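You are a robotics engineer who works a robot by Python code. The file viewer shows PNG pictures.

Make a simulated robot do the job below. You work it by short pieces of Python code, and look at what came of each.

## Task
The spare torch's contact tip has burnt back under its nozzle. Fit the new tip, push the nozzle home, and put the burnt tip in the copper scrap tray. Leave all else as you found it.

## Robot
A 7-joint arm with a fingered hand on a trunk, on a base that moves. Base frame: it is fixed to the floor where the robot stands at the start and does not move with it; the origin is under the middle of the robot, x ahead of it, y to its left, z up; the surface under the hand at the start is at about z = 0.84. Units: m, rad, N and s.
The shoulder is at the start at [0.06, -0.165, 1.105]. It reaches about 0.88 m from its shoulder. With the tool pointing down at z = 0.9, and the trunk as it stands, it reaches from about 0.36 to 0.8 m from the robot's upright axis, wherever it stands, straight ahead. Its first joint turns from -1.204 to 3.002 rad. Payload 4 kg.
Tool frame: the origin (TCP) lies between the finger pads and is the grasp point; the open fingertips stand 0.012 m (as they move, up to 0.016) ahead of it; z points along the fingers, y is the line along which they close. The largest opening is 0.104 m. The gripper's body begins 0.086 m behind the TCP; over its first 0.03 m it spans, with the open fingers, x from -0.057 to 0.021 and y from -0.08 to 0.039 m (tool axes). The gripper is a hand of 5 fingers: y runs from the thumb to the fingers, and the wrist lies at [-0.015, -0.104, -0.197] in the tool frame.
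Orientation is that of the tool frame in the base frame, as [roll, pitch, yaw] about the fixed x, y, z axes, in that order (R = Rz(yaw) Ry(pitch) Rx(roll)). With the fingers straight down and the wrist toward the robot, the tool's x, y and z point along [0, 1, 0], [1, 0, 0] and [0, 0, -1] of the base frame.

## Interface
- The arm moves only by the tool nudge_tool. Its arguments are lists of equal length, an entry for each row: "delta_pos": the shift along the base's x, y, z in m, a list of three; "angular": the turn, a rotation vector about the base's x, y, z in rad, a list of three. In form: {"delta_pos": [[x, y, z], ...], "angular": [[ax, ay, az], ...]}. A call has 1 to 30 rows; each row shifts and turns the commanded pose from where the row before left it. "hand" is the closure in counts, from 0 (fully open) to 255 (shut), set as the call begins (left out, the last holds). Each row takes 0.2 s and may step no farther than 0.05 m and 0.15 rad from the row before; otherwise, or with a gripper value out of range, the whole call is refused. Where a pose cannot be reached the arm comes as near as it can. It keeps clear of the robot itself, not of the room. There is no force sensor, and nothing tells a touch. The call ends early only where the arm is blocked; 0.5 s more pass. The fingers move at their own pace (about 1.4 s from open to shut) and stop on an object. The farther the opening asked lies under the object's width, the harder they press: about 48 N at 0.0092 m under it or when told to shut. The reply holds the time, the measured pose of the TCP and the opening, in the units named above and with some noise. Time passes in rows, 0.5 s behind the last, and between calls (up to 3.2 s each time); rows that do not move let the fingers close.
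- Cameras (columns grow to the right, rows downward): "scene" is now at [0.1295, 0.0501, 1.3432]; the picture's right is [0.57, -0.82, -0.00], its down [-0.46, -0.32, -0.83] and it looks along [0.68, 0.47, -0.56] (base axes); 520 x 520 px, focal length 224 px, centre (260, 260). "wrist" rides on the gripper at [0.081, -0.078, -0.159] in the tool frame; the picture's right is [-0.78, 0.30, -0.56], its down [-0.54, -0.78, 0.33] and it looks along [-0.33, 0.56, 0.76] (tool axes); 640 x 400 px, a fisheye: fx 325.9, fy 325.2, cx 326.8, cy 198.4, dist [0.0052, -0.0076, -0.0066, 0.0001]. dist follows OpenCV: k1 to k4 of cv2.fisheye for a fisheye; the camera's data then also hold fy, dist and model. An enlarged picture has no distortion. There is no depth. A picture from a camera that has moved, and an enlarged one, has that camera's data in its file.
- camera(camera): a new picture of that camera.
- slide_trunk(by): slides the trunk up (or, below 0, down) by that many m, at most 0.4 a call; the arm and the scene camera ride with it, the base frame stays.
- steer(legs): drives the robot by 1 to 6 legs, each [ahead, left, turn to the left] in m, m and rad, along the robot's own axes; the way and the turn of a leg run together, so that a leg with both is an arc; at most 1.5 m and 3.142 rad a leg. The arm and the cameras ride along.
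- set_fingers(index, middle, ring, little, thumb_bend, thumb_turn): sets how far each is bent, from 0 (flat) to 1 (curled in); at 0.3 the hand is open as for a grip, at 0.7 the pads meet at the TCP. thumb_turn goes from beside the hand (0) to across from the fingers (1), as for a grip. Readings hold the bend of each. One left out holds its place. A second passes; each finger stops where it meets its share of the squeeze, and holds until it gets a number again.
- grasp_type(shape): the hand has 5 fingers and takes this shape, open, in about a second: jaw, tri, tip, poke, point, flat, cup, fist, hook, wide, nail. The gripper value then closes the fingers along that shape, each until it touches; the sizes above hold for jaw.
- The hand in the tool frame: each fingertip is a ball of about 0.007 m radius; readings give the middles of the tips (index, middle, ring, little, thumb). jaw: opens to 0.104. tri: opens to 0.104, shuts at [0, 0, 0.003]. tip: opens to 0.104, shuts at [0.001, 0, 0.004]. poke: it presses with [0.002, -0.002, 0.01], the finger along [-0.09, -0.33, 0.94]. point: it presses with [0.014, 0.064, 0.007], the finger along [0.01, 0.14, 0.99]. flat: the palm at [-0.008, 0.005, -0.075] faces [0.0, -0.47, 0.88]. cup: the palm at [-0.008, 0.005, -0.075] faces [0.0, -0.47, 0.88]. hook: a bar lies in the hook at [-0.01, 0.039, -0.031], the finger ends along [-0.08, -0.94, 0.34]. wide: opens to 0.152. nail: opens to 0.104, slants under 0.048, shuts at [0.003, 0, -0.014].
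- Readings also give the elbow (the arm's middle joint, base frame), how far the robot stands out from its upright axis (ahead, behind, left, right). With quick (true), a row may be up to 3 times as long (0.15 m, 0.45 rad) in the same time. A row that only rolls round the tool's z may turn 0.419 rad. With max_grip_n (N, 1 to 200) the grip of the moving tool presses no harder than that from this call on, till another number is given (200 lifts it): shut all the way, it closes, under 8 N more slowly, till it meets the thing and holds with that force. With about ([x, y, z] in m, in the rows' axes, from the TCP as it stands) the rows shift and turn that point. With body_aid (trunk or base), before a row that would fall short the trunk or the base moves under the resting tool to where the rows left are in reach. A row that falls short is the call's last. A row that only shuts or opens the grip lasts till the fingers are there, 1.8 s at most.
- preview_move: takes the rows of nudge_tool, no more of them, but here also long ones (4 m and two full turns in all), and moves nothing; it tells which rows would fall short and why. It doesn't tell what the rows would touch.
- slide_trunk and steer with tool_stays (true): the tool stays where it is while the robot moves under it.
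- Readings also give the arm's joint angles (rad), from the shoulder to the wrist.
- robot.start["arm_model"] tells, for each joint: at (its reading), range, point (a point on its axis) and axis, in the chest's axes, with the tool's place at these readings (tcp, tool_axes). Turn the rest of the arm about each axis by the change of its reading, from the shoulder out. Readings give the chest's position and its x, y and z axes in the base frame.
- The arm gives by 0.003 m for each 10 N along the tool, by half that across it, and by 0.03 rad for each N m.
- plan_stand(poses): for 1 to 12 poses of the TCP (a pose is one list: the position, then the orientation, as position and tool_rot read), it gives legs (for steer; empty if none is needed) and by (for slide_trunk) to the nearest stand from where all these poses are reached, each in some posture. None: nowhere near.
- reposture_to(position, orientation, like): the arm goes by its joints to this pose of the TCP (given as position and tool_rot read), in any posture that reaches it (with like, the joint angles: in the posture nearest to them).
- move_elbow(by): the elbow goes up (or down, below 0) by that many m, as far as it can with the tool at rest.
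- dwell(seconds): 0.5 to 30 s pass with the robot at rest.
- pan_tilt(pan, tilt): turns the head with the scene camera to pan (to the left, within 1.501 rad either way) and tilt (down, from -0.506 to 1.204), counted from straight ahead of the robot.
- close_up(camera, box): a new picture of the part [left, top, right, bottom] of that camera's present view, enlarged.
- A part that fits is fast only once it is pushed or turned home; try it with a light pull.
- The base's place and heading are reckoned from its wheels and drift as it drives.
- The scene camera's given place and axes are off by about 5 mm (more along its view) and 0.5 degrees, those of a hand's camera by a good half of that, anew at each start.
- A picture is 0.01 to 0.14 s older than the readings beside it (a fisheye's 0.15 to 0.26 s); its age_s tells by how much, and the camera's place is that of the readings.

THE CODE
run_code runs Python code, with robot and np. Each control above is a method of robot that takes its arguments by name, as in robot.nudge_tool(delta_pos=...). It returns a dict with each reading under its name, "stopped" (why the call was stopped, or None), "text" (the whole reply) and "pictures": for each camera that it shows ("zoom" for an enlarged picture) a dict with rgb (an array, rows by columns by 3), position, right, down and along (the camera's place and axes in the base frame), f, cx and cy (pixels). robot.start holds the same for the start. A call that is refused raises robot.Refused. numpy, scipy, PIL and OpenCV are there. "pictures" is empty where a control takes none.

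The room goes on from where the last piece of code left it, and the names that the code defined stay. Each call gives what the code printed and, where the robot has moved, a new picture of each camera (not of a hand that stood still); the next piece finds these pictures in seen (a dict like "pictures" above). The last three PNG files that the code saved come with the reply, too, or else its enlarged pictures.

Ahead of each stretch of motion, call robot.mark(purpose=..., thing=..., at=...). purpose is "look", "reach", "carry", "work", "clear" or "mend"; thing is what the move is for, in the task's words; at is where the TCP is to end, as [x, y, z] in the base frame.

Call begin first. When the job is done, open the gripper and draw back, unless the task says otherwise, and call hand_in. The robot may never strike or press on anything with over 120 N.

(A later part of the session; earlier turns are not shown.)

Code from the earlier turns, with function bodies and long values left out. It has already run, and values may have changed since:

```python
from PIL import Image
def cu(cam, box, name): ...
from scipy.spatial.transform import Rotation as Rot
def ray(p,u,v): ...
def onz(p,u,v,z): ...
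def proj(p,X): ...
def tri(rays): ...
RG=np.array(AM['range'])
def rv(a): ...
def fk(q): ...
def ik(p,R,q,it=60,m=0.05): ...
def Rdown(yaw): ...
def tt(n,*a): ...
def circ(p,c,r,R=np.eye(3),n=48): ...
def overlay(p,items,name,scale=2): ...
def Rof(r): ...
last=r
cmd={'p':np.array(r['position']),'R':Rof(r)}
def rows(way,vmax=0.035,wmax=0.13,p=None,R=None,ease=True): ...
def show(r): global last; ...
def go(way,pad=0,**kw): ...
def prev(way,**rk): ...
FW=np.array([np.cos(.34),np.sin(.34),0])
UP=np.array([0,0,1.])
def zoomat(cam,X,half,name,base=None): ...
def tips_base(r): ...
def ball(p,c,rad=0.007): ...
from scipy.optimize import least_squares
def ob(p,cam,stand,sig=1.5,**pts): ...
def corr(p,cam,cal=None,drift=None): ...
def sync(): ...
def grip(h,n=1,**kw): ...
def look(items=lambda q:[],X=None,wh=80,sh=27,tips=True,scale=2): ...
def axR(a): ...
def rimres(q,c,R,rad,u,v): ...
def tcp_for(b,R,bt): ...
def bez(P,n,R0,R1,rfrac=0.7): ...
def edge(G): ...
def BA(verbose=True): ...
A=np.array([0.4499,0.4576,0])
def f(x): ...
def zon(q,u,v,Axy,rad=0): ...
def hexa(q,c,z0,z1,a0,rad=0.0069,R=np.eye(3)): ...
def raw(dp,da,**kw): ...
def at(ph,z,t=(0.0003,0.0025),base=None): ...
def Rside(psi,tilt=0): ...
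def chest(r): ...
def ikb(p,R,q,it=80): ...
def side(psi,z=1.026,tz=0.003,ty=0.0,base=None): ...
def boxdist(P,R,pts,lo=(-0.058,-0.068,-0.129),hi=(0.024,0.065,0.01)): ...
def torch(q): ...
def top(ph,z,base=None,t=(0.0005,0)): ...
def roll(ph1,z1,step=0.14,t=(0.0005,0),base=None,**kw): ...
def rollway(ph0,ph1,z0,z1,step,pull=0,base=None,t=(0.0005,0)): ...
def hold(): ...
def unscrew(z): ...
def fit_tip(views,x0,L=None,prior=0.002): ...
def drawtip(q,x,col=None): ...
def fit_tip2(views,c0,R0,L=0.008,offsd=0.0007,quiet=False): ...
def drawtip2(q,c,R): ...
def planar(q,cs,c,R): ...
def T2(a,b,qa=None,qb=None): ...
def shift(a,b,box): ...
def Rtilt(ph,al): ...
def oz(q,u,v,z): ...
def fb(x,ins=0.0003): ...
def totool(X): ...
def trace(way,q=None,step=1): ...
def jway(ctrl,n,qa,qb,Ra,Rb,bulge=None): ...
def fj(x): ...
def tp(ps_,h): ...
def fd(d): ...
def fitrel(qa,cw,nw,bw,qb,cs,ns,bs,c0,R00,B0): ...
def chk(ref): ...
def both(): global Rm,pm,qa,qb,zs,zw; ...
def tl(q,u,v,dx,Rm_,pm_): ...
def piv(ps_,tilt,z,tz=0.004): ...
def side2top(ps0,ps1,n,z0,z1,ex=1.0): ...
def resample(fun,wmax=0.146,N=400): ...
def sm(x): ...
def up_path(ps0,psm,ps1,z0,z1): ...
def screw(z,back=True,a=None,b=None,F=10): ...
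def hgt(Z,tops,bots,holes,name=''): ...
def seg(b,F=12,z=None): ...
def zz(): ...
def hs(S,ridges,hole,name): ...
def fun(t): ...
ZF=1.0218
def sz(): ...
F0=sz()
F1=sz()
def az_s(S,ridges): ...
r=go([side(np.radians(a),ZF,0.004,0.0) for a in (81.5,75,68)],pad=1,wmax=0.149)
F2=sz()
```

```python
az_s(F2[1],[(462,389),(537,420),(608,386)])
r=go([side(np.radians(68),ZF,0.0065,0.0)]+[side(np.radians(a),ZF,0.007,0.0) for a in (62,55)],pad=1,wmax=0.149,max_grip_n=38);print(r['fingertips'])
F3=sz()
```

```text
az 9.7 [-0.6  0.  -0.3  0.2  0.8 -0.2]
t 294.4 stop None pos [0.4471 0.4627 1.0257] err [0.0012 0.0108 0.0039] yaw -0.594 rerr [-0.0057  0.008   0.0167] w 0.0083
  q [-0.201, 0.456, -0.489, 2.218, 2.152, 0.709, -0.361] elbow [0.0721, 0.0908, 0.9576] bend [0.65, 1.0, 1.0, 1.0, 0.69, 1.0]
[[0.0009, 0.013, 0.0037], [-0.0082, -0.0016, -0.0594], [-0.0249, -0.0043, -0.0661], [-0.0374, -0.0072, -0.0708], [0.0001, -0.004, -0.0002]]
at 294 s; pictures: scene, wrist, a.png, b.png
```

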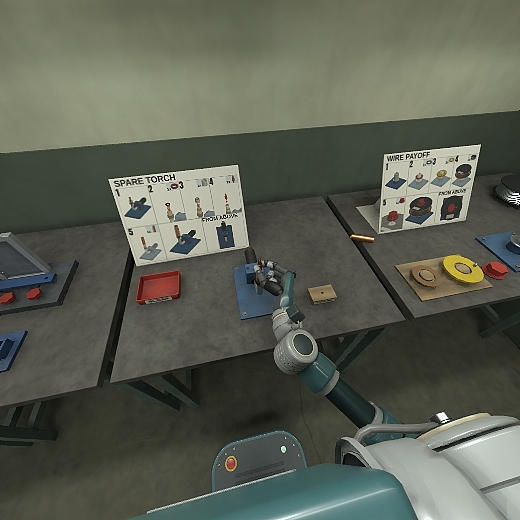

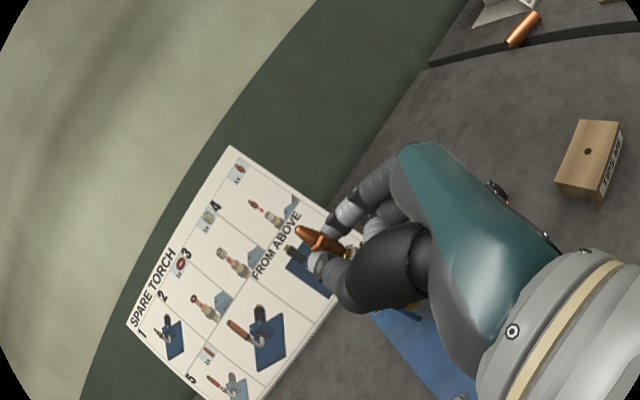

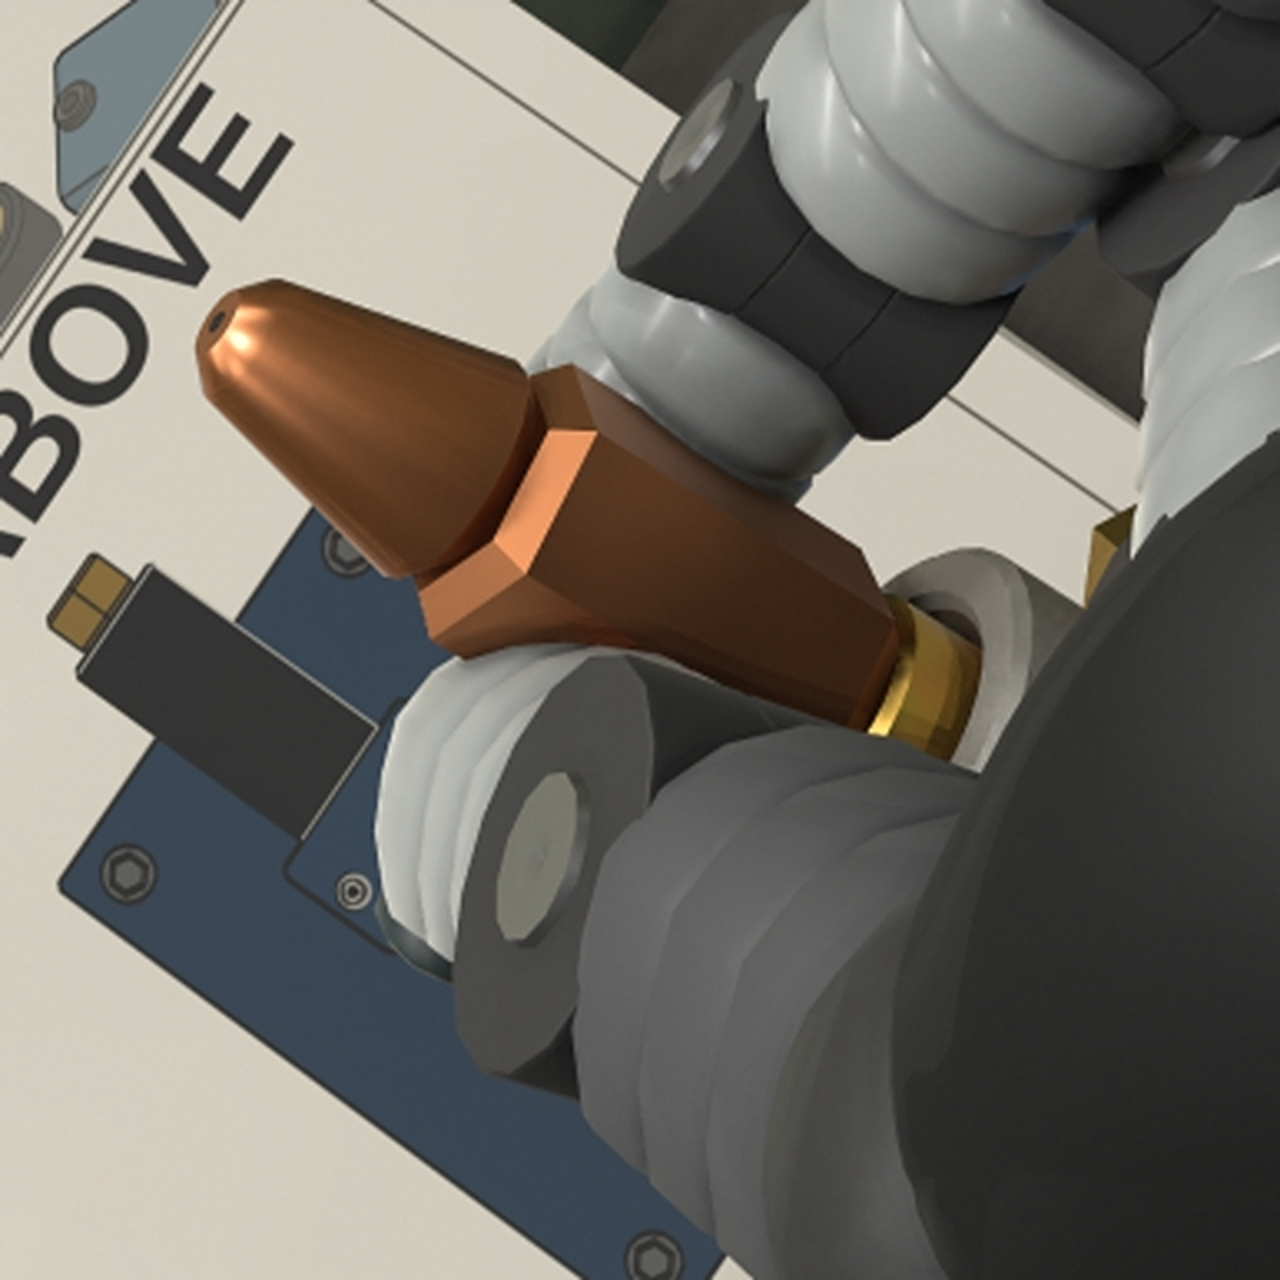

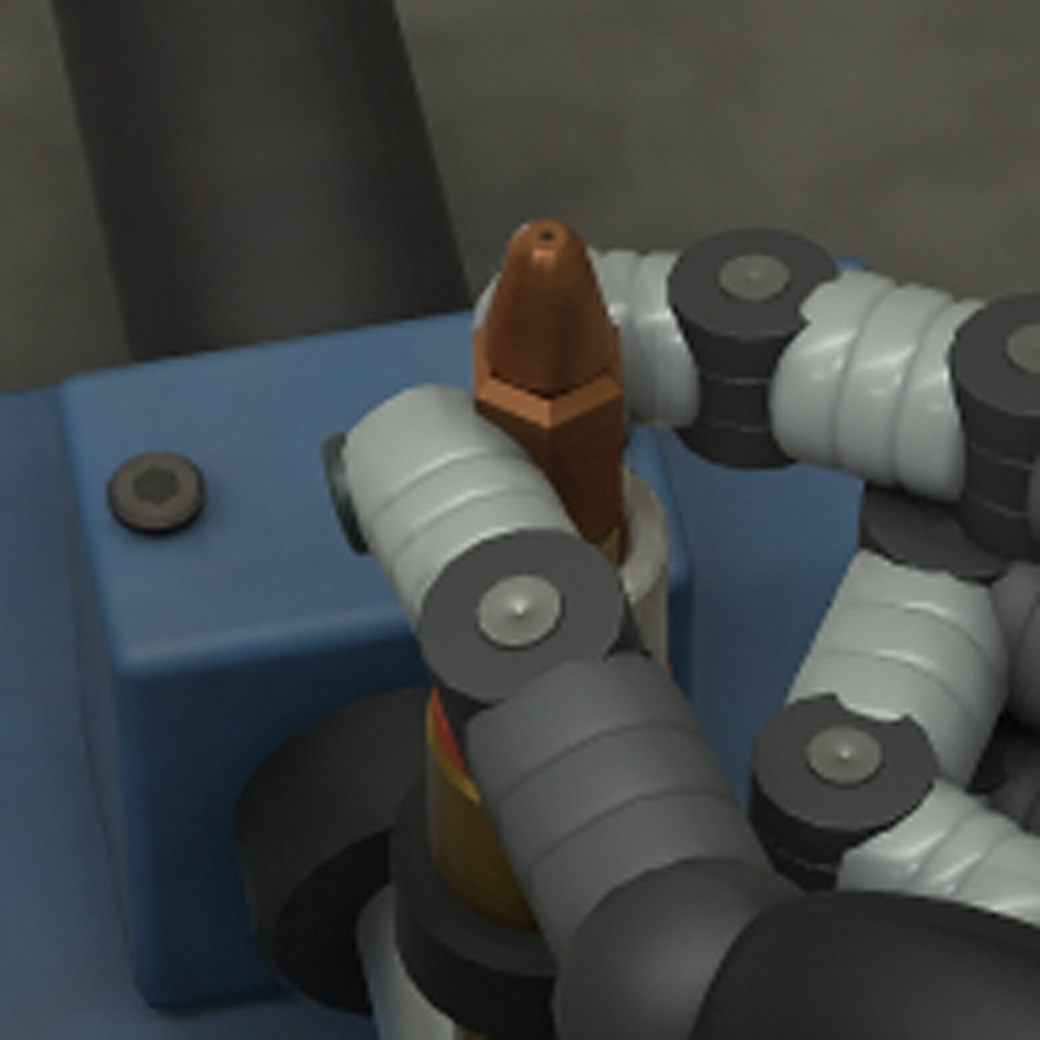

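```python
az_s(F3[1],[(475,397),(549,428),(622,394)])
NZc=np.array([0.7885,0.0915,0.8535])
Nw=zoomat('wrist',NZc,30,'a.png');Ns=zoomat('scene',NZc,22,'b.png')
n1,n2=np.array([0.792,0.134,0.8535]),np.array([0.785,0.049,0.8535])
def nozd(q,n1,n2):
    z=(n1-n2)/np.linalg.norm(n1-n2);x=np.cross(UP+0.01*FW,z);x/=np.linalg.norm(x);R=np.c_[x,np.cross(z,x),z]
    return [circ(q,n2,0.0135,R),circ(q,n1-z*0.022,0.0135,R),circ(q,n1,0.010,R)]
for p_,k,nm in ((Nw,'w','a.png'),(Ns,'s','b.png')):
    q=corr(p_,k);overlay(q,nozd(q,n1,n2),nm,2)
```

```text
az 9.4 [-0.7 -0.2  0.2  0.3  0.5 -0.1]
at 294 s; pictures: a.png, b.png
```

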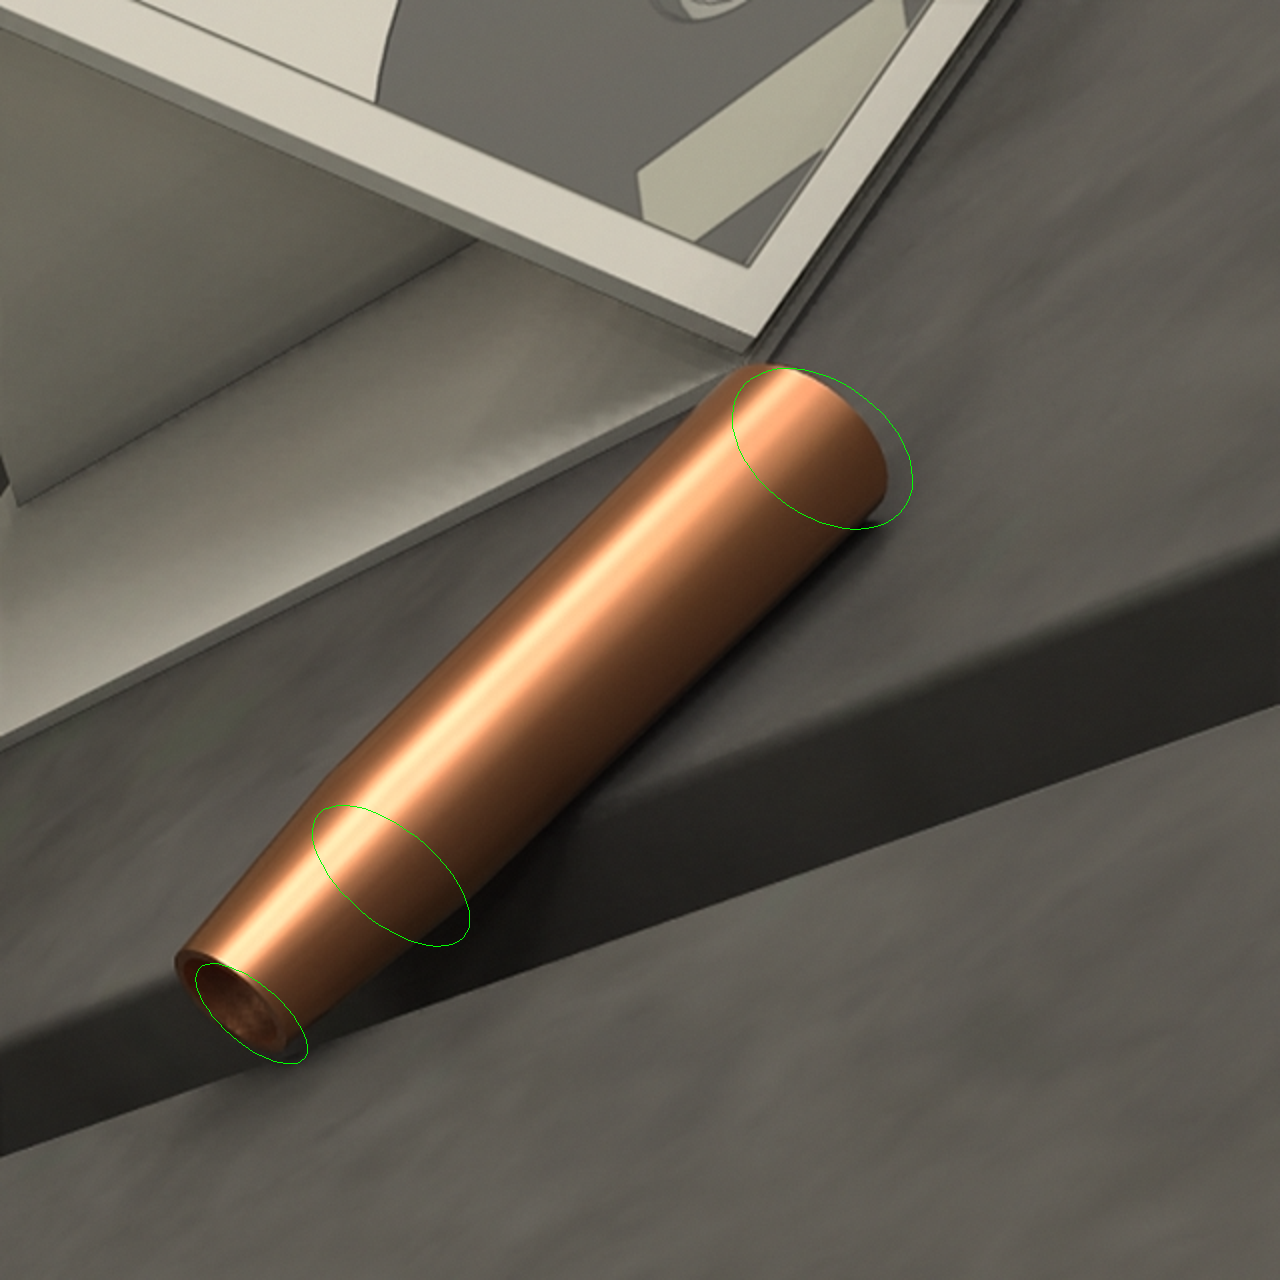

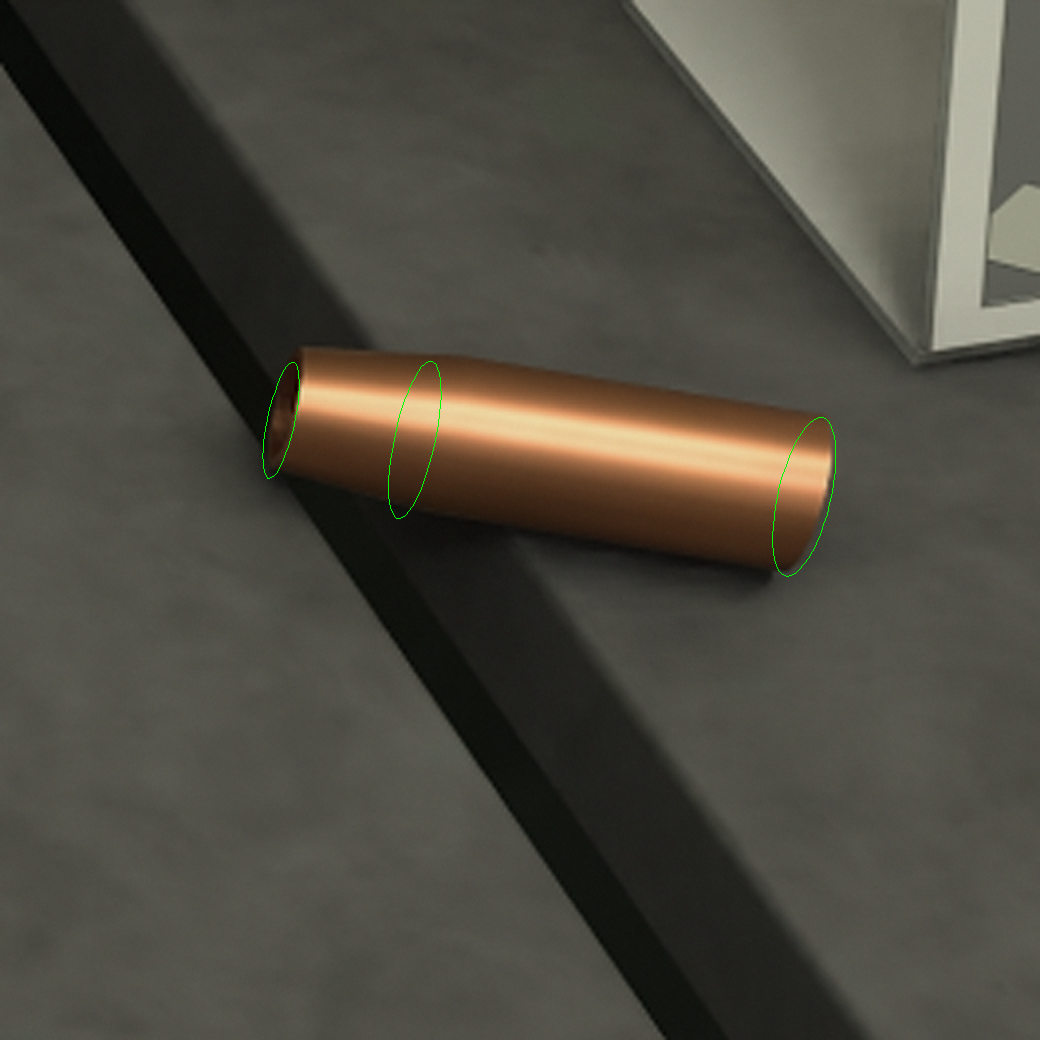

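```python
qs_=corr(Ns,'s');qw_=corr(Nw,'w')
print('narrow scene',oz(qs_,284,409,0.8535),'wrist',oz(qw_,236,1001,0.8535),'tri',T2((236,1001),(284,409),qw_,qs_))
print('wide scene',oz(qs_,801,491,0.8535),'wrist',oz(qw_,800,442,0.8535))
n1,n2=np.array([0.7955,0.1315,0.8535]),np.array([0.787,0.049,0.8535])
ax=(n1-n2)/np.linalg.norm(n1-n2);phn=np.arctan2(ax[1],ax[0])-np.pi/2;print(np.degrees(phn))
NG=n2+ax*0.044
CR=np.array(last['chest axes']).T;Cp0=np.array(last['chest position']);print(Cp0)
for dz in (0,-0.06,-0.10,-0.15,-0.2):
    Cp=Cp0+UP*dz
    for tl_ in (0,8):
        Rg=Rtilt(phn,np.radians(tl_))
        q,ok=ikb(NG-Rg[:,2]*0.003,Rg,np.array([1.2,0.8,-1.3,0.8,0.5,-1.0,1.2]),200)
        print(dz,tl_,ok,np.round(q,2))
    for ps_ in (90,110,130):
        q,ok=ikb(side(np.radians(ps_),1.105)[0],Rside(np.radians(ps_)),np.array([0.4,0.9,-0.6,1.8,2.4,-0.4,0]),200);print('    side',ps_,ok,np.round(q,2))
Cp=Cp0
Rg=Rdown(phn);print(robot.plan_stand(poses=[list(map(float,NG))+list(map(float,Rot.from_matrix(Rg).as_euler('xyz')))])['text'])
```

```text
narrow scene [0.795  0.1331 0.8535] wrist [0.7984 0.1315 0.8535] tri (array([0.7908, 0.1349, 0.8573]), [np.float64(0.00016316141467134744), np.float64(0.00016316141467117236)])
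wide scene [0.7865 0.0492 0.8535] wrist [0.7911 0.0465 0.8535]
-5.882445590095309
[-0.0397  0.3785  1.2649]
0 0 False [ 1.17  0.67 -1.49  0.26  1.67 -0.57 -0.01]
0 8 True [ 1.06  0.76 -1.24  0.45  1.28 -0.46  0.21]
    side 90 True [ 0.13  1.12 -0.57  2.22  2.4   0.24  0.15]
    side 110 True [ 0.18  1.01 -0.41  1.99  2.43 -0.37  0.14]
    side 130 True [ 0.41  0.89 -0.49  1.7   2.46 -0.88  0.12]
-0.06 0 True [ 1.2   0.74 -1.15  0.39  1.27 -0.74  0.09]
-0.06 8 True [ 1.13  0.89 -1.25  0.7   1.14 -0.59  0.4 ]
    side 90 True [ 0.57  1.32 -0.92  2.32  2.51  0.37  0.26]
    side 110 True [ 0.32  1.14 -0.48  2.07  2.43 -0.3   0.31]
    side 130 True [ 0.51  0.96 -0.5   1.78  2.47 -0.84  0.26]
-0.1 0 True [ 1.24  0.81 -1.17  0.53  1.22 -0.82  0.17]
-0.1 8 True [ 1.18  0.94 -1.24  0.79  1.11 -0.67  0.43]
    side 90 True [ 0.95  1.38 -1.2   2.36  2.67  0.39  0.24]
    side 110 True [ 0.47  1.22 -0.56  2.11  2.43 -0.26  0.43]
    side 130 True [ 0.6   1.   -0.52  1.82  2.48 -0.82  0.35]
-0.15 0 True [ 1.32  0.86 -1.17  0.62  1.18 -0.92  0.21]
-0.15 8 True [ 1.25  0.99 -1.22  0.87  1.09 -0.78  0.43]
    side 90 True [ 2.    1.39 -2.13  2.39  2.75  0.42  0.37]
    side 110 True [ 0.73  1.3  -0.71  2.14  2.39 -0.24  0.62]
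    side 130 True [ 0.73  1.04 -0.54  1.84  2.48 -0.81  0.47]
-0.2 0 True [ 1.4   0.88 -1.16  0.66  1.16 -1.02  0.21]
-0.2 8 True [ 1.33  1.01 -1.2   0.9   1.09 -0.88  0.4 ]
    side 90 False [ 2.56  1.31 -2.52  2.39  2.81  0.4   0.46]
    side 110 True [ 1.07  1.34 -0.93  2.14  2.34 -0.26  0.81]
    side 130 True [ 0.87  1.05 -0.57  1.84  2.46 -0.81  0.6 ]
legs: [[0.15, -0.075, 0.0]]
by: 0.0
at 294 s; pictures: scene, wrist
```

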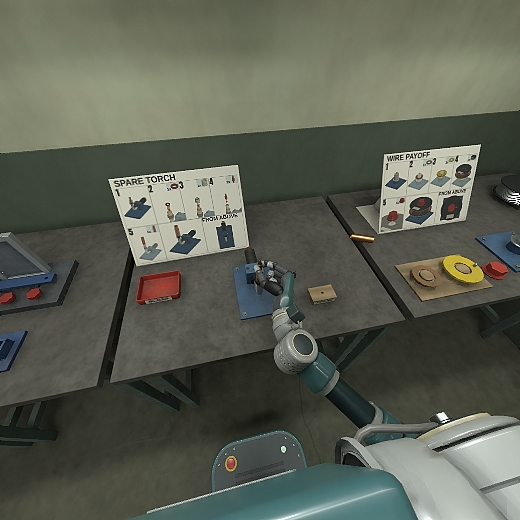

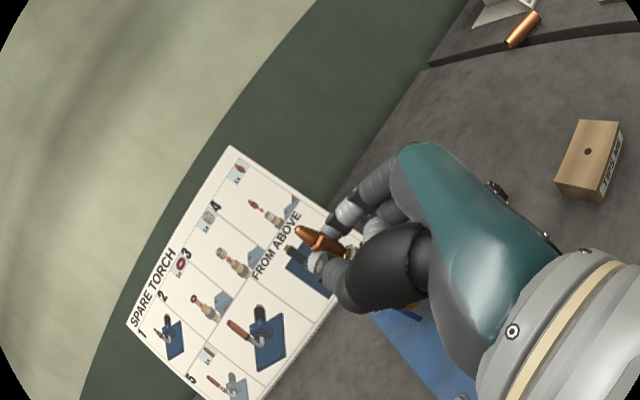

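```python
n1,n2=np.array([0.7955,0.1325,0.8535]),np.array([0.7872,0.049,0.8535])
ax=(n1-n2)/np.linalg.norm(n1-n2);phn=np.arctan2(ax[1],ax[0])-np.pi/2;NG=n2+ax*0.044
Rg=Rtilt(phn,np.radians(3))
pre=NG-Rg[:,2]*0.05+UP*0.12
Cp=Cp0;qa_=np.array(last['joint angles'])
qb_,ok=ikb(pre,Rg,np.array([1.2,0.9,-1.2,0.75,1.2,-0.8,0.3]),200);print(ok,np.round(qb_,2),pre)
p0=cmd['p'].copy();zt=cmd['R'][:,2]
ctrl=[p0,p0-zt*0.075+UP*0.015,np.array([0.53,0.27,1.09]),np.array([0.70,0.14,1.06]),pre]
way=jway(ctrl,22,qa_,qb_,cmd['R'],Rg)
HB=np.array([[0,0.031,0.003],[0,0.036,-0.015],[0,-0.031,0.003],[0,-0.04,-0.018],[0,-0.05,-0.04],[-0.009,0.0,-0.035],[-0.025,0.0,-0.04],[-0.04,0.0,-0.045]])
TP=np.array([A+UP*z for z in np.arange(0.9,1.05,0.003)])
for P,R,_ in way[:10]:
    W=P+HB@R.T;print(np.round(P,3),np.round(np.linalg.norm(W[:,None]-TP[None],axis=2).min(1),3))
trace(way,step=4);prev(way,wmax=0.149)
```

```text
True [ 1.31  0.94 -1.2   0.77  1.16 -0.9   0.31] [0.7889 0.093  1.0234]
turn length 2.344254403108312
[0.442 0.445 1.023] [0.033 0.046 0.033 0.052 0.074 0.049 0.054 0.059]
[0.439 0.437 1.026] [0.037 0.052 0.037 0.057 0.08  0.058 0.064 0.069]
[0.438 0.426 1.029] [0.044 0.061 0.042 0.064 0.088 0.069 0.075 0.08 ]
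[0.44  0.413 1.033] [0.054 0.071 0.05  0.072 0.097 0.081 0.088 0.094]
[0.445 0.398 1.037] [0.068 0.085 0.06  0.083 0.107 0.096 0.104 0.111]
[0.454 0.38  1.042] [0.085 0.102 0.075 0.097 0.121 0.113 0.122 0.131]
[0.466 0.36  1.047] [0.106 0.123 0.094 0.115 0.138 0.134 0.144 0.154]
[0.483 0.339 1.052] [0.13  0.147 0.118 0.138 0.16  0.158 0.169 0.181]
[0.503 0.316 1.056] [0.158 0.174 0.145 0.164 0.184 0.185 0.198 0.21 ]
[0.526 0.292 1.059] [0.189 0.204 0.176 0.193 0.212 0.215 0.228 0.241]
0 [-0.26  0.52 -0.43  2.2   2.04  0.59 -0.24] True elbow [0.07 0.07 0.97]
4 [-0.36  0.79 -0.17  2.15  1.43  0.21  0.41] True elbow [ 0.08 -0.01  1.03]
8 [-0.2   1.48 -0.34  1.96  0.97  0.43  1.15] True elbow [ 0.19 -0.07  1.23]
12 [ 0.46  1.45 -0.66  1.57 -0.53  0.5   2.47] True elbow [ 0.21 -0.06  1.23]
16 [ 1.58  1.27 -1.77  1.17 -1.01  0.59  2.86] True elbow [ 0.29 -0.02  1.26]
19 [ 1.93  0.94 -2.52  0.91 -0.75  0.45  2.95] False elbow [0.35 0.06 1.32]
20 [ 1.92  0.87 -2.52  0.84 -0.75  0.45  2.95] False elbow [0.36 0.08 1.33]
21 [ 1.03  0.6   0.09  0.76 -2.81  1.18  2.95] False elbow [0.37 0.14 1.14]
22 every row is in reach
fingertips at the last pose, as now bent (base frame): [[0.801, 0.094, 1.024], [0.782, 0.087, 1.086], [0.778, 0.07, 1.093], [0.775, 0.058, 1.098], [0.784, 0.094, 1.026]]
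at 294 s; pictures: scene, wrist
```

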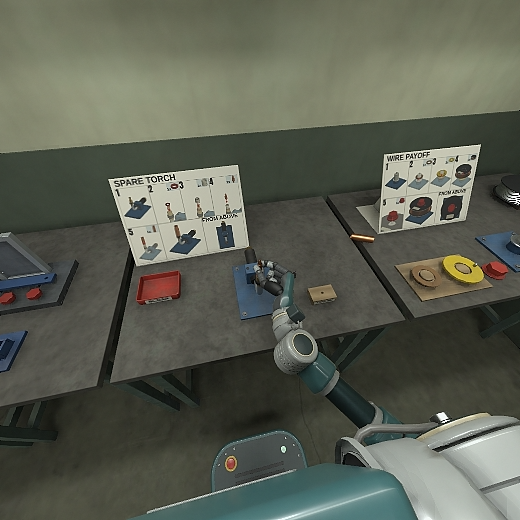

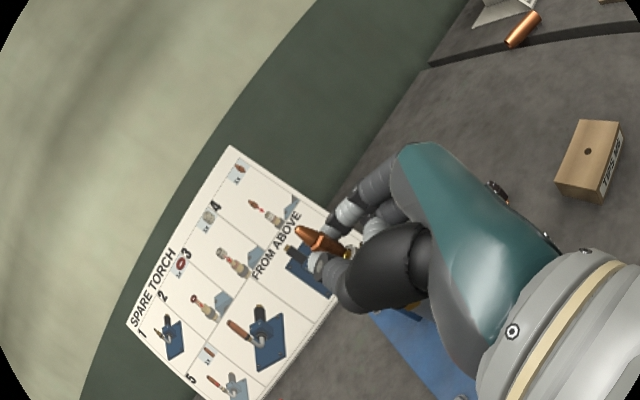

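```python
def jpath(qa,qb,Pa,Ra,Pb,Rb,bulge=np.zeros(7),off=lambda t:0):
    pa,RA_=fk(qa)[:2];pb,RB_=fk(qb)[:2]
    Ea=Rot.from_matrix(Ra@(CR@RA_).T).as_rotvec();Eb=Rot.from_matrix(Rb@(CR@RB_).T).as_rotvec()
    ea=Pa-(CR@pa+Cp);eb=Pb-(CR@pb+Cp)
    def fun(t):
        q=qa+(qb-qa)*t+np.array(bulge)*4*t*(1-t);p_,R_=fk(q)[:2]
        return (CR@p_+Cp+ea*(1-t)+eb*t+off(t),rv(Ea*(1-t)+Eb*t)@CR@R_,0.05)
    return fun
for b6 in (0,-0.3):
    f_=jpath(qa_,qb_,p0,cmd['R'],pre,Rg,[0,0,0,0,0,b6,0],lambda t:(-zt*0.03+UP*0.01)*sm(t/0.15)*(1-sm((t-0.15)/0.6)))
    way=resample(f_,wmax=0.14);print('b6',b6,len(way))
    for P,R,_ in way:
        W=P+HB@R.T;print(np.round(P,3),np.round(np.linalg.norm(W[:,None]-TP[None],axis=2).min(),3),end=' | ')
    print();trace(way,step=4);prev(way,wmax=0.149)
```

```text
b6 0 21
[0.451 0.47  1.025] 0.024 | [0.452 0.481 1.028] 0.014 | [0.462 0.499 1.022] 0.005 | [0.476 0.516 1.011] 0.028 | [0.494 0.528 0.996] 0.036 | [0.517 0.533 0.979] 0.04 | [0.545 0.53  0.962] 0.056 | [0.577 0.518 0.945] 0.083 | [0.61  0.499 0.934] 0.115 | [0.64  0.474 0.926] 0.147 | [0.668 0.446 0.924] 0.18 | [0.693 0.415 0.924] 0.212 | [0.715 0.382 0.928] 0.243 | [0.734 0.348 0.935] 0.273 | [0.751 0.312 0.943] 0.302 | [0.764 0.276 0.954] 0.331 | [0.775 0.24  0.965] 0.359 | [0.783 0.203 0.979] 0.386 | [0.788 0.166 0.993] 0.411 | [0.79  0.13  1.008] 0.436 | [0.789 0.093 1.023] 0.46 | 
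0 [-0.18  0.49 -0.47  2.16  2.06  0.58 -0.29] True elbow [0.08 0.09 0.96]
4 [ 0.12  0.6  -0.55  1.86  1.9   0.15 -0.26] True elbow [0.18 0.09 0.98]
8 [ 0.73  0.81 -1.08  1.45  1.95 -0.06 -0.21] True elbow [0.31 0.08 1.09]
12 [ 1.22  0.87 -1.59  1.16  1.81 -0.23  0.09] True elbow [0.36 0.08 1.18]
16 [ 1.41  0.91 -1.7   0.95  1.62 -0.5   0.26] True elbow [0.36 0.08 1.23]
20 [ 1.55  0.95 -1.74  0.77  1.47 -0.76  0.35] True elbow [0.36 0.06 1.26]
21 every row is in reach
fingertips at the last pose, as now bent (base frame): [[0.801, 0.094, 1.024], [0.782, 0.087, 1.086], [0.778, 0.07, 1.093], [0.775, 0.058, 1.098], [0.784, 0.095, 1.026]]
b6 -0.3 24
[0.445 0.474 1.027] 0.023 | [0.438 0.49  1.03 ] 0.016 | [0.432 0.504 1.029] 0.022 | [0.431 0.522 1.021] 0.021 | [0.434 0.537 1.007] 0.029 | [0.44  0.548 0.989] 0.039 | [0.452 0.553 0.969] 0.048 | [0.47  0.55  0.946] 0.045 | [0.494 0.54  0.924] 0.031 | [0.523 0.523 0.906] 0.041 | [0.553 0.5   0.894] 0.07 | [0.583 0.475 0.887] 0.102 | [0.611 0.448 0.884] 0.135 | [0.637 0.419 0.886] 0.168 | [0.662 0.389 0.891] 0.201 | [0.684 0.357 0.899] 0.233 | [0.704 0.325 0.909] 0.265 | [0.723 0.293 0.921] 0.295 | [0.739 0.26  0.935] 0.324 | [0.753 0.227 0.951] 0.353 | [0.766 0.194 0.968] 0.381 | [0.776 0.16  0.985] 0.408 | [0.783 0.127 1.004] 0.434 | [0.789 0.093 1.023] 0.46 | 
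0 [-0.18  0.49 -0.48  2.17  2.07  0.58 -0.29] True elbow [0.08 0.09 0.96]
4 [ 0.01  0.6  -0.54  1.99  1.9   0.11 -0.19] True elbow [0.15 0.08 0.98]
8 [ 0.46  0.75 -0.85  1.65  1.82 -0.23 -0.12] True elbow [0.26 0.08 1.04]
12 [ 0.81  0.81 -1.05  1.32  1.61 -0.52  0.05] True elbow [0.32 0.08 1.1 ]
16 [ 1.01  0.85 -1.12  1.09  1.43 -0.72  0.16] True elbow [0.34 0.08 1.15]
20 [ 1.18  0.9  -1.15  0.9   1.26 -0.84  0.24] True elbow [0.35 0.07 1.19]
23 [ 1.3   0.94 -1.17  0.77  1.14 -0.91  0.3 ] True elbow [0.35 0.07 1.22]
24 every row is in reach
fingertips at the last pose, as now bent (base frame): [[0.801, 0.094, 1.024], [0.782, 0.087, 1.086], [0.778, 0.07, 1.093], [0.775, 0.058, 1.098], [0.784, 0.095, 1.026]]
at 294 s; pictures: scene, wrist
```

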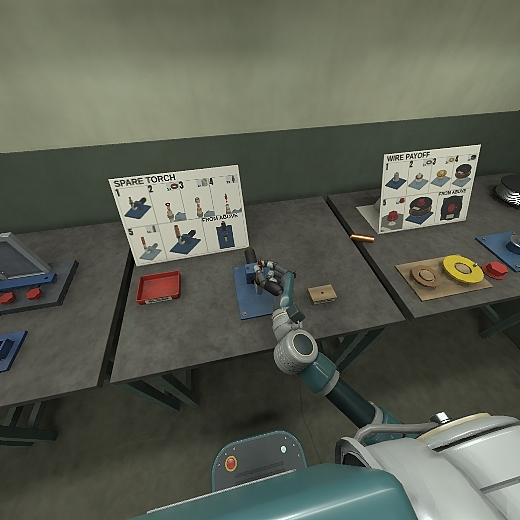

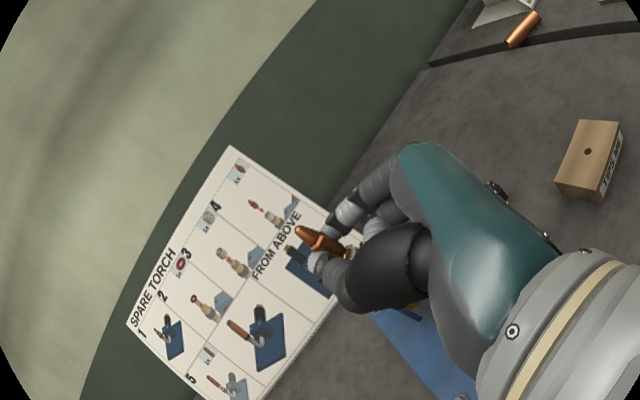

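```python
def bz(P,t):
    Q=[np.array(x,float) for x in P]
    while len(Q)>1: Q=[(1-t)*Q[k]+t*Q[k+1] for k in range(len(Q)-1)]
    return Q[0]
def ease(t): return 0.5*t+0.5*(3*t*t-2*t**3)
def mk(ctrl,ang,Ra,Rb):
    Ea=Rot.from_matrix(Ra@Rside(*np.radians(ang[0])).T).as_rotvec();Eb=Rot.from_matrix(Rb@Rside(*np.radians(ang[-1])).T).as_rotvec()
    return lambda t:(bz(ctrl,ease(t)),rv(Ea*(1-t)+Eb*t)@Rside(*np.radians(bz(ang,t))),0.05)
def score(way,q):
    mx=0;mg=9
    for w in way:
        q2,ok=ikb(w[0],w[1],q)
        if not ok: return 9,0,q2
        mx=max(mx,np.abs(q2-q).max());q=q2;mg=min(mg,(q-RG[:,0]).min(),(RG[:,1]-q).min())
    return mx,mg,q
res=[]
for a1 in ((90,0),(120,0),(150,0),(120,20)):
    for a2 in ((100,20),(130,20),(100,50),(130,50)):
        way=resample(mk(ctrl,[(55,0),a1,a2,(84.1,90)],cmd['R'],Rg),wmax=0.14,N=100);mx,mg,q=score(way,qa_)
        print(a1,a2,len(way),'%.2f %.2f'%(mx,mg),np.round(q,2))
```

```text
(90, 0) (100, 20) 18 0.23 0.26 [ 1.21  0.9  -0.92  0.77  0.99 -0.97  0.26]
(90, 0) (130, 20) 19 0.26 0.27 [ 1.2   0.9  -0.91  0.77  0.99 -0.97  0.26]
(90, 0) (100, 50) 16 9.00 0.00 [-1.1   2.1   0.5   1.04  2.73 -0.49 -0.22]
(90, 0) (130, 50) 18 0.24 0.25 [ 1.19  0.89 -0.88  0.77  0.97 -0.98  0.25]
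(120, 0) (100, 20) 19 0.27 0.29 [ 1.19  0.89 -0.87  0.77  0.96 -0.98  0.25]
(120, 0) (130, 20) 21 0.27 0.29 [ 1.2   0.9  -0.89  0.77  0.98 -0.98  0.25]
(120, 0) (100, 50) 18 0.20 0.29 [ 1.18  0.89 -0.85  0.77  0.95 -0.99  0.24]
(120, 0) (130, 50) 19 0.23 0.29 [ 1.19  0.89 -0.87  0.77  0.96 -0.98  0.25]
(150, 0) (100, 20) 21 0.25 0.30 [ 1.18  0.89 -0.84  0.77  0.95 -0.99  0.24]
(150, 0) (130, 20) 22 0.25 0.30 [ 1.2   0.9  -0.91  0.77  0.99 -0.97  0.26]
(150, 0) (100, 50) 20 0.22 0.30 [ 1.17  0.88 -0.82  0.77  0.93 -1.    0.24]
(150, 0) (130, 50) 21 0.23 0.30 [ 1.18  0.89 -0.85  0.77  0.95 -0.99  0.24]
(120, 20) (100, 20) 19 0.24 0.25 [ 1.21  0.9  -0.93  0.77  1.   -0.97  0.26]
(120, 20) (130, 20) 20 0.29 0.26 [ 1.22  0.91 -0.96  0.77  1.02 -0.96  0.27]
(120, 20) (100, 50) 18 0.27 0.25 [ 1.17  0.88 -0.83  0.77  0.94 -0.99  0.24]
(120, 20) (130, 50) 19 0.24 0.25 [ 1.2   0.9  -0.89  0.77  0.98 -0.98  0.25]
at 294 s; pictures: none, as the robot has not moved
```

```python
way=resample(mk(ctrl,[(55,0),(120,0),(125,40),(84.1,90)],cmd['R'],Rg),wmax=0.14)
cl=[np.linalg.norm((P+HB@R.T)[:,None]-TP[None],axis=2).min() for P,R,_ in way];print(len(way),np.round(cl[:8],3))
w=[(cmd['p']+zt*0.004,cmd['R'])]*2+way
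dp,da,_,_=rows(w,wmax=0.149);t=robot.preview_move(delta_pos=dp,angular=da)['text'];print(len(dp),t[:80]);assert t.startswith('every') and min(cl)>0.02
robot.mark(purpose='clear',thing='new tip',at=[float(x) for x in cmd['p']])
r=go([(cmd['p']+zt*0.005,cmd['R'])]*2,hand=140);print(r['fingertips'])
assert r['width']>0.025
robot.mark(purpose='reach',thing='nozzle',at=[float(x) for x in NG])
r=go(way,wmax=0.149)
r=robot.slide_trunk(by=-0.12);cmd['p']=cmd['p']-UP*0.12;show(r)
r=robot.grasp_type(shape='tri');show(r);print(r['fingertips'],r['chest position'])
TIPDONE=zoomat('scene',A+UP*1.02,16,'c.png')
pw,ps=look(lambda q: nozd(q,n1,n2),X=NG+UP*0.01,wh=90,sh=30,tips=True)
```

```text
19 [0.032 0.034 0.041 0.053 0.075 0.106 0.14  0.175]
21 every row is in reach
fingertips at the last pose, as now bent (base frame): [[0
t 295.3 stop None pos [0.4474 0.4546 1.0264] err [-0.0014 -0.0014  0.0046] yaw -0.612 rerr [-0.0016  0.0008 -0.0015] w 0.0191
  q [-0.199, 0.45, -0.485, 2.211, 2.143, 0.716, -0.36] elbow [0.0736, 0.0909, 0.9592] bend [0.62, 1.0, 1.0, 1.0, 0.65, 1.0]
[[0.001, 0.0173, 0.0039], [-0.0082, -0.0016, -0.0594], [-0.0249, -0.0043, -0.0661], [-0.0374, -0.0072, -0.0708], [0.0003, -0.0122, 0.0025]]
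Traceback (most recent call last):
  File "code142", line 7, in <module>
    assert r['width']>0.025
           ^^^^^^^^^^^^^^^^
AssertionError
at 295 s; pictures: scene, wrist
```

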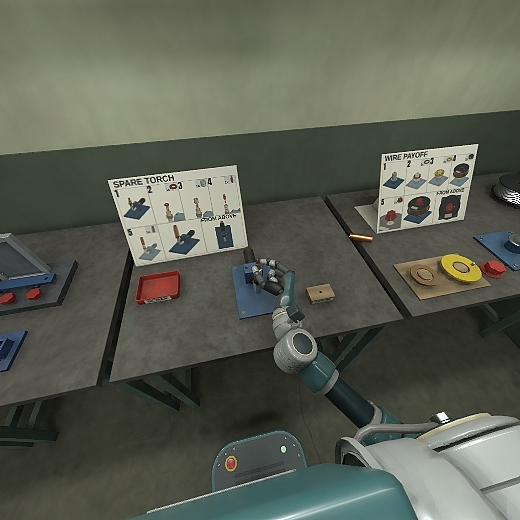

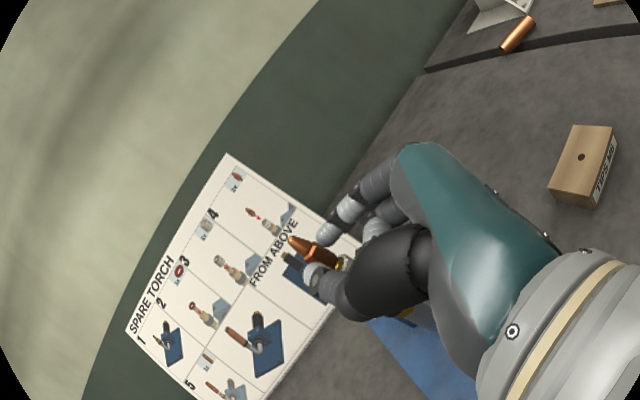

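```python
robot.mark(purpose='reach',thing='nozzle',at=[float(x) for x in NG])
r=go(hold()+way,wmax=0.149)
r=robot.slide_trunk(by=-0.12);cmd['p']=cmd['p']-UP*0.12;show(r)
r=robot.grasp_type(shape='tri');show(r);print(r['fingertips'],r['chest position'])
TIPDONE=zoomat('scene',A+UP*1.02,16,'c.png')
pw,ps=look(lambda q: nozd(q,n1,n2),X=NG+UP*0.01,wh=90,sh=30,tips=True)
```

```text
t 300.3 stop None pos [0.787  0.0952 1.0263] err [-0.0019  0.0022  0.0029] yaw -0.093 rerr [0.0005 0.0047 0.0063] w 0.0477
  q [1.206, 0.915, -0.913, 0.827, 0.972, -1.007, 0.291] elbow [0.3497, 0.0604, 1.1961] bend [0.52, 0.93, 0.95, 0.96, 0.52, 1.0]
t 302.2 stop None pos [0.7856 0.0964 0.909 ] err [-0.0033  0.0034  0.0056] yaw -0.093 rerr [0.0005 0.0047 0.0063] w 0.0477
  q [1.204, 0.918, -0.909, 0.834, 0.972, -1.009, 0.293] elbow [0.3513, 0.0614, 1.0801] bend [0.52, 0.93, 0.95, 0.96, 0.52, 1.0]
t 303.1 stop None pos [0.7875 0.0941 0.9065] err [-0.0014  0.0011  0.0031] yaw -0.093 rerr [0.0005 0.0047 0.0063] w 0.0999
  q [1.204, 0.915, -0.909, 0.827, 0.972, -1.005, 0.288] elbow [0.3492, 0.0612, 1.0786] bend [0.3, 0.35, 0.95, 0.96, 0.3, 0.97]
[[0.0082, 0.0587, 0.0033], [-0.0086, 0.0535, 0.0039], [-0.0253, -0.0076, -0.0553], [-0.0369, -0.0081, -0.0617], [0.0005, -0.0595, 0.0027]] [-0.0412, 0.3717, 1.1441]
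at 303 s; pictures: scene, wrist, c.png, a.png, b.png
```

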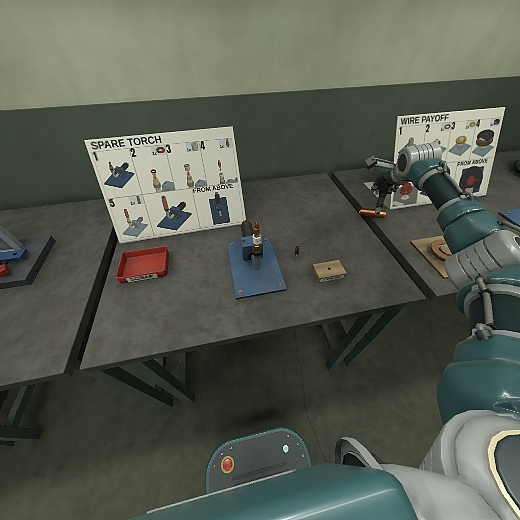

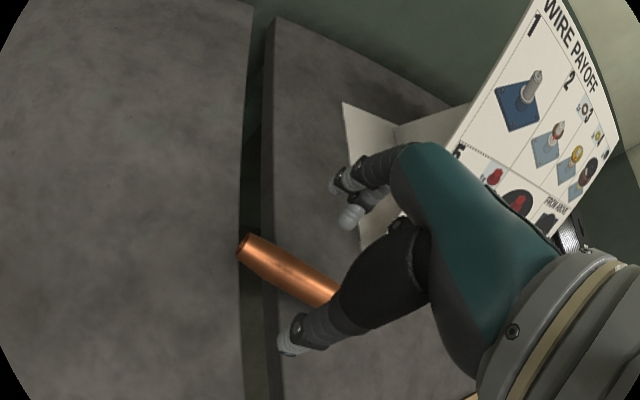

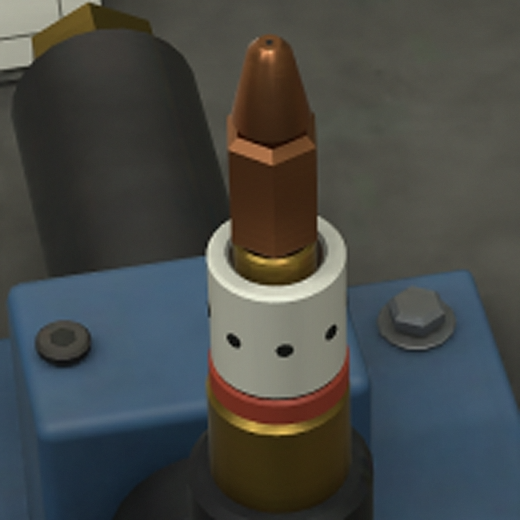

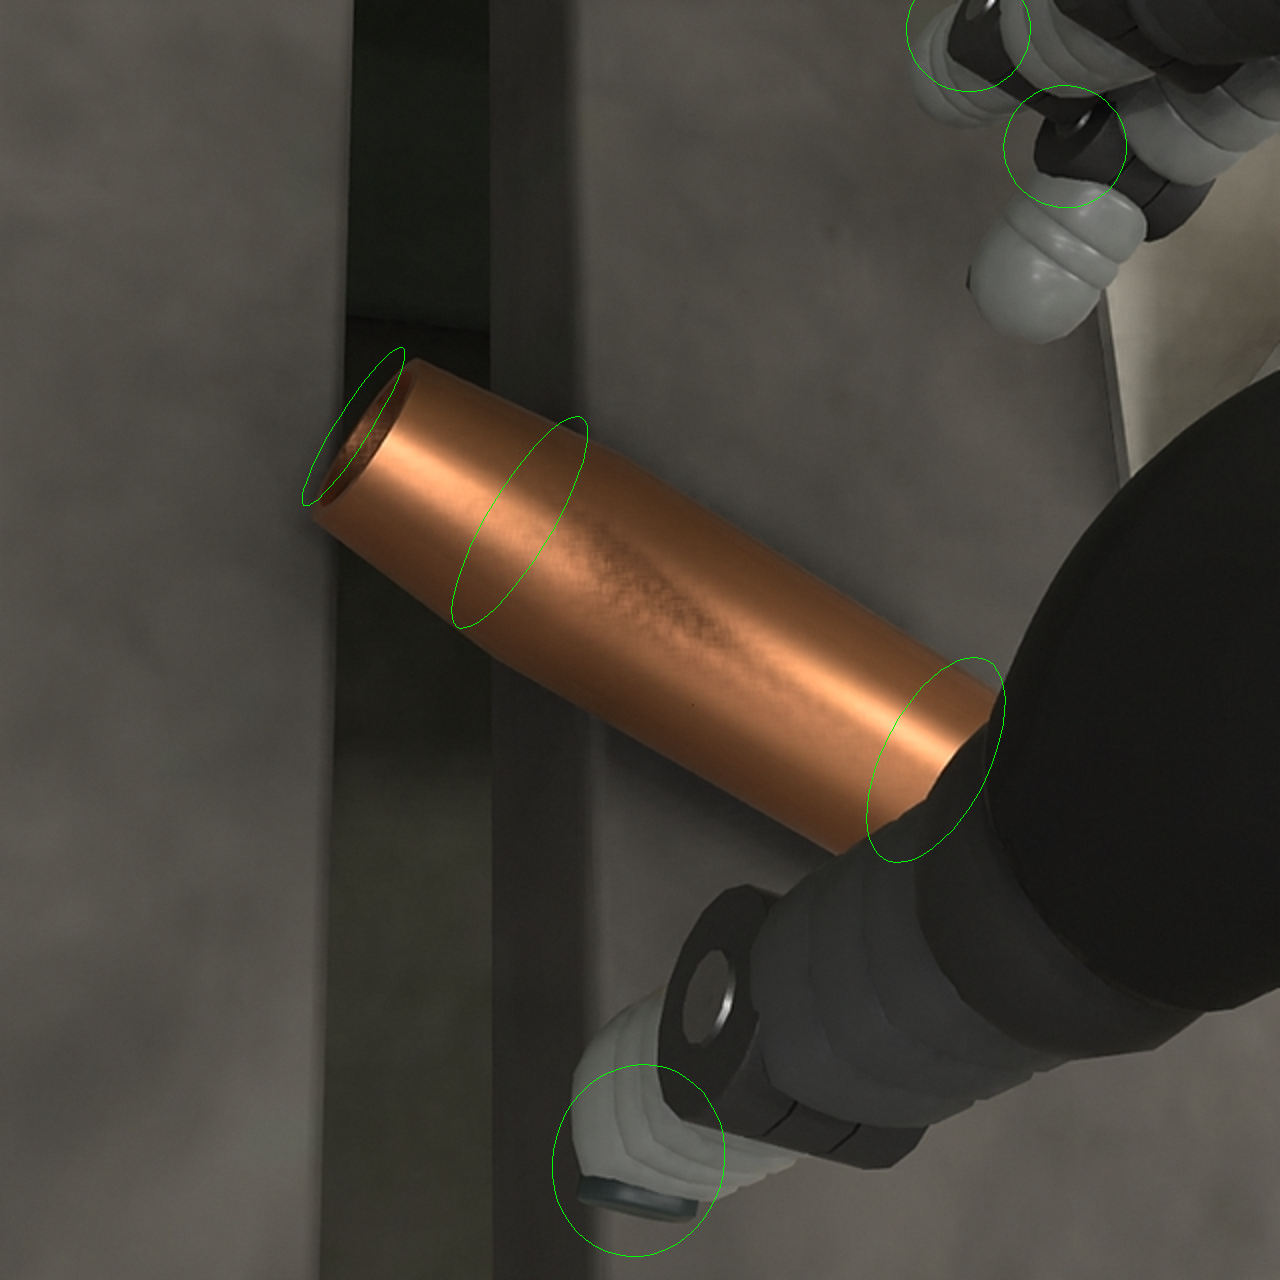

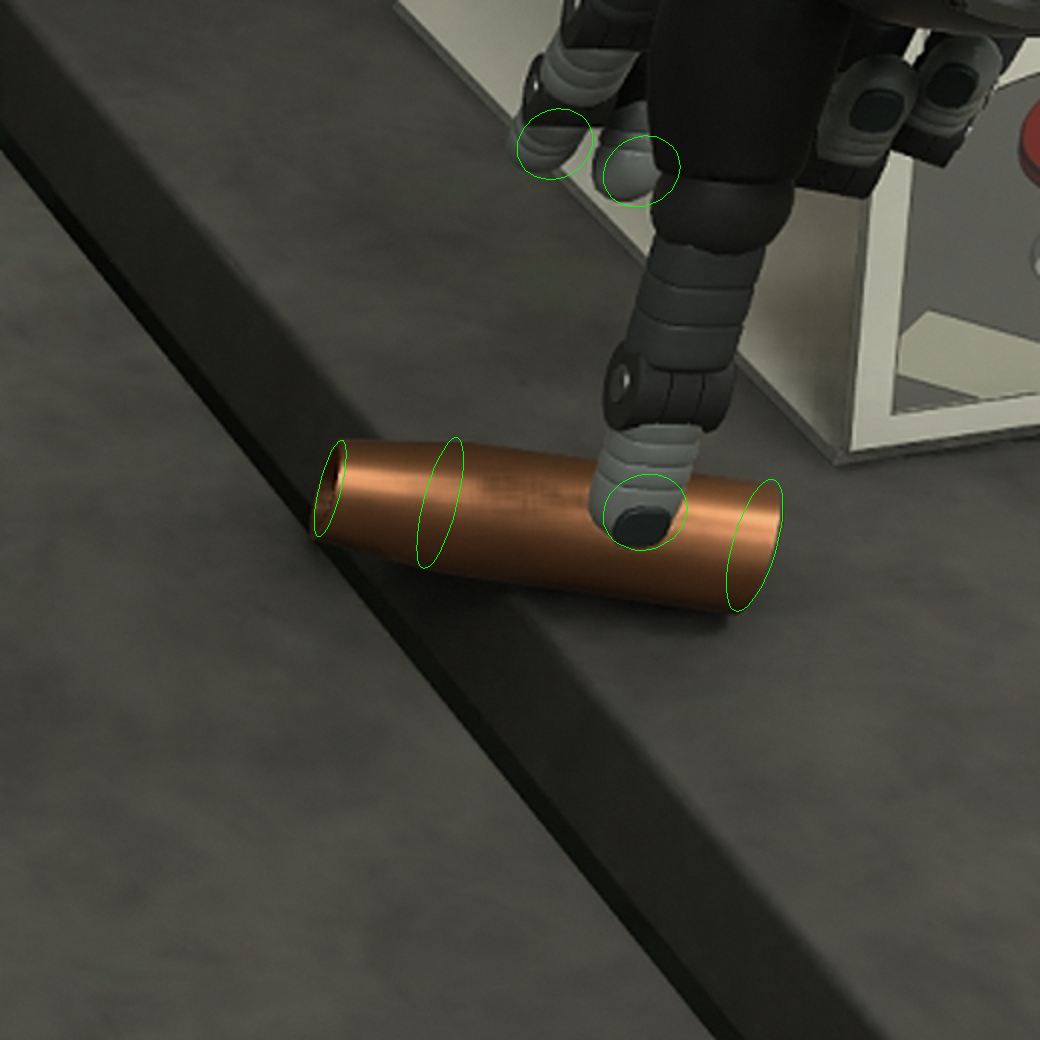

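```python
NG=n2+ax*0.0415
tg=NG-Rg@np.array([0,0,0.0032])-(np.array(last['position'])-cmd['p'])
p0=cmd['p'].copy()
robot.mark(purpose='reach',thing='nozzle',at=[float(x) for x in NG])
r=go([(p0+(tg-p0)*f,Rg) for f in (0.12,0.38,0.66,0.88,1.0)],pad=2,hand=140,max_grip_n=12);print(r['fingertips'])
pw,ps=look(lambda q: nozd(q,n1,n2),X=NG+UP*0.005,wh=90,sh=30,tips=True)
```

```text
t 305.0 stop None pos [0.7908 0.0928 0.8562] err [-0.0018  0.0035  0.0026] yaw -0.093 rerr [0.0005 0.0047 0.0063] w 0.0462
  q [1.14, 0.869, -0.897, 0.733, 0.977, -0.902, 0.253] elbow [0.3512, 0.0751, 1.0579] bend [0.52, 0.52, 0.95, 0.96, 0.52, 1.0]
[[0.0094, 0.0303, 0.004], [-0.0092, 0.03, 0.005], [-0.0253, -0.0076, -0.0553], [-0.0357, -0.0093, -0.0623], [0.0001, -0.0307, 0.0038]]
at 305 s; pictures: scene, wrist, a.png, b.png
```

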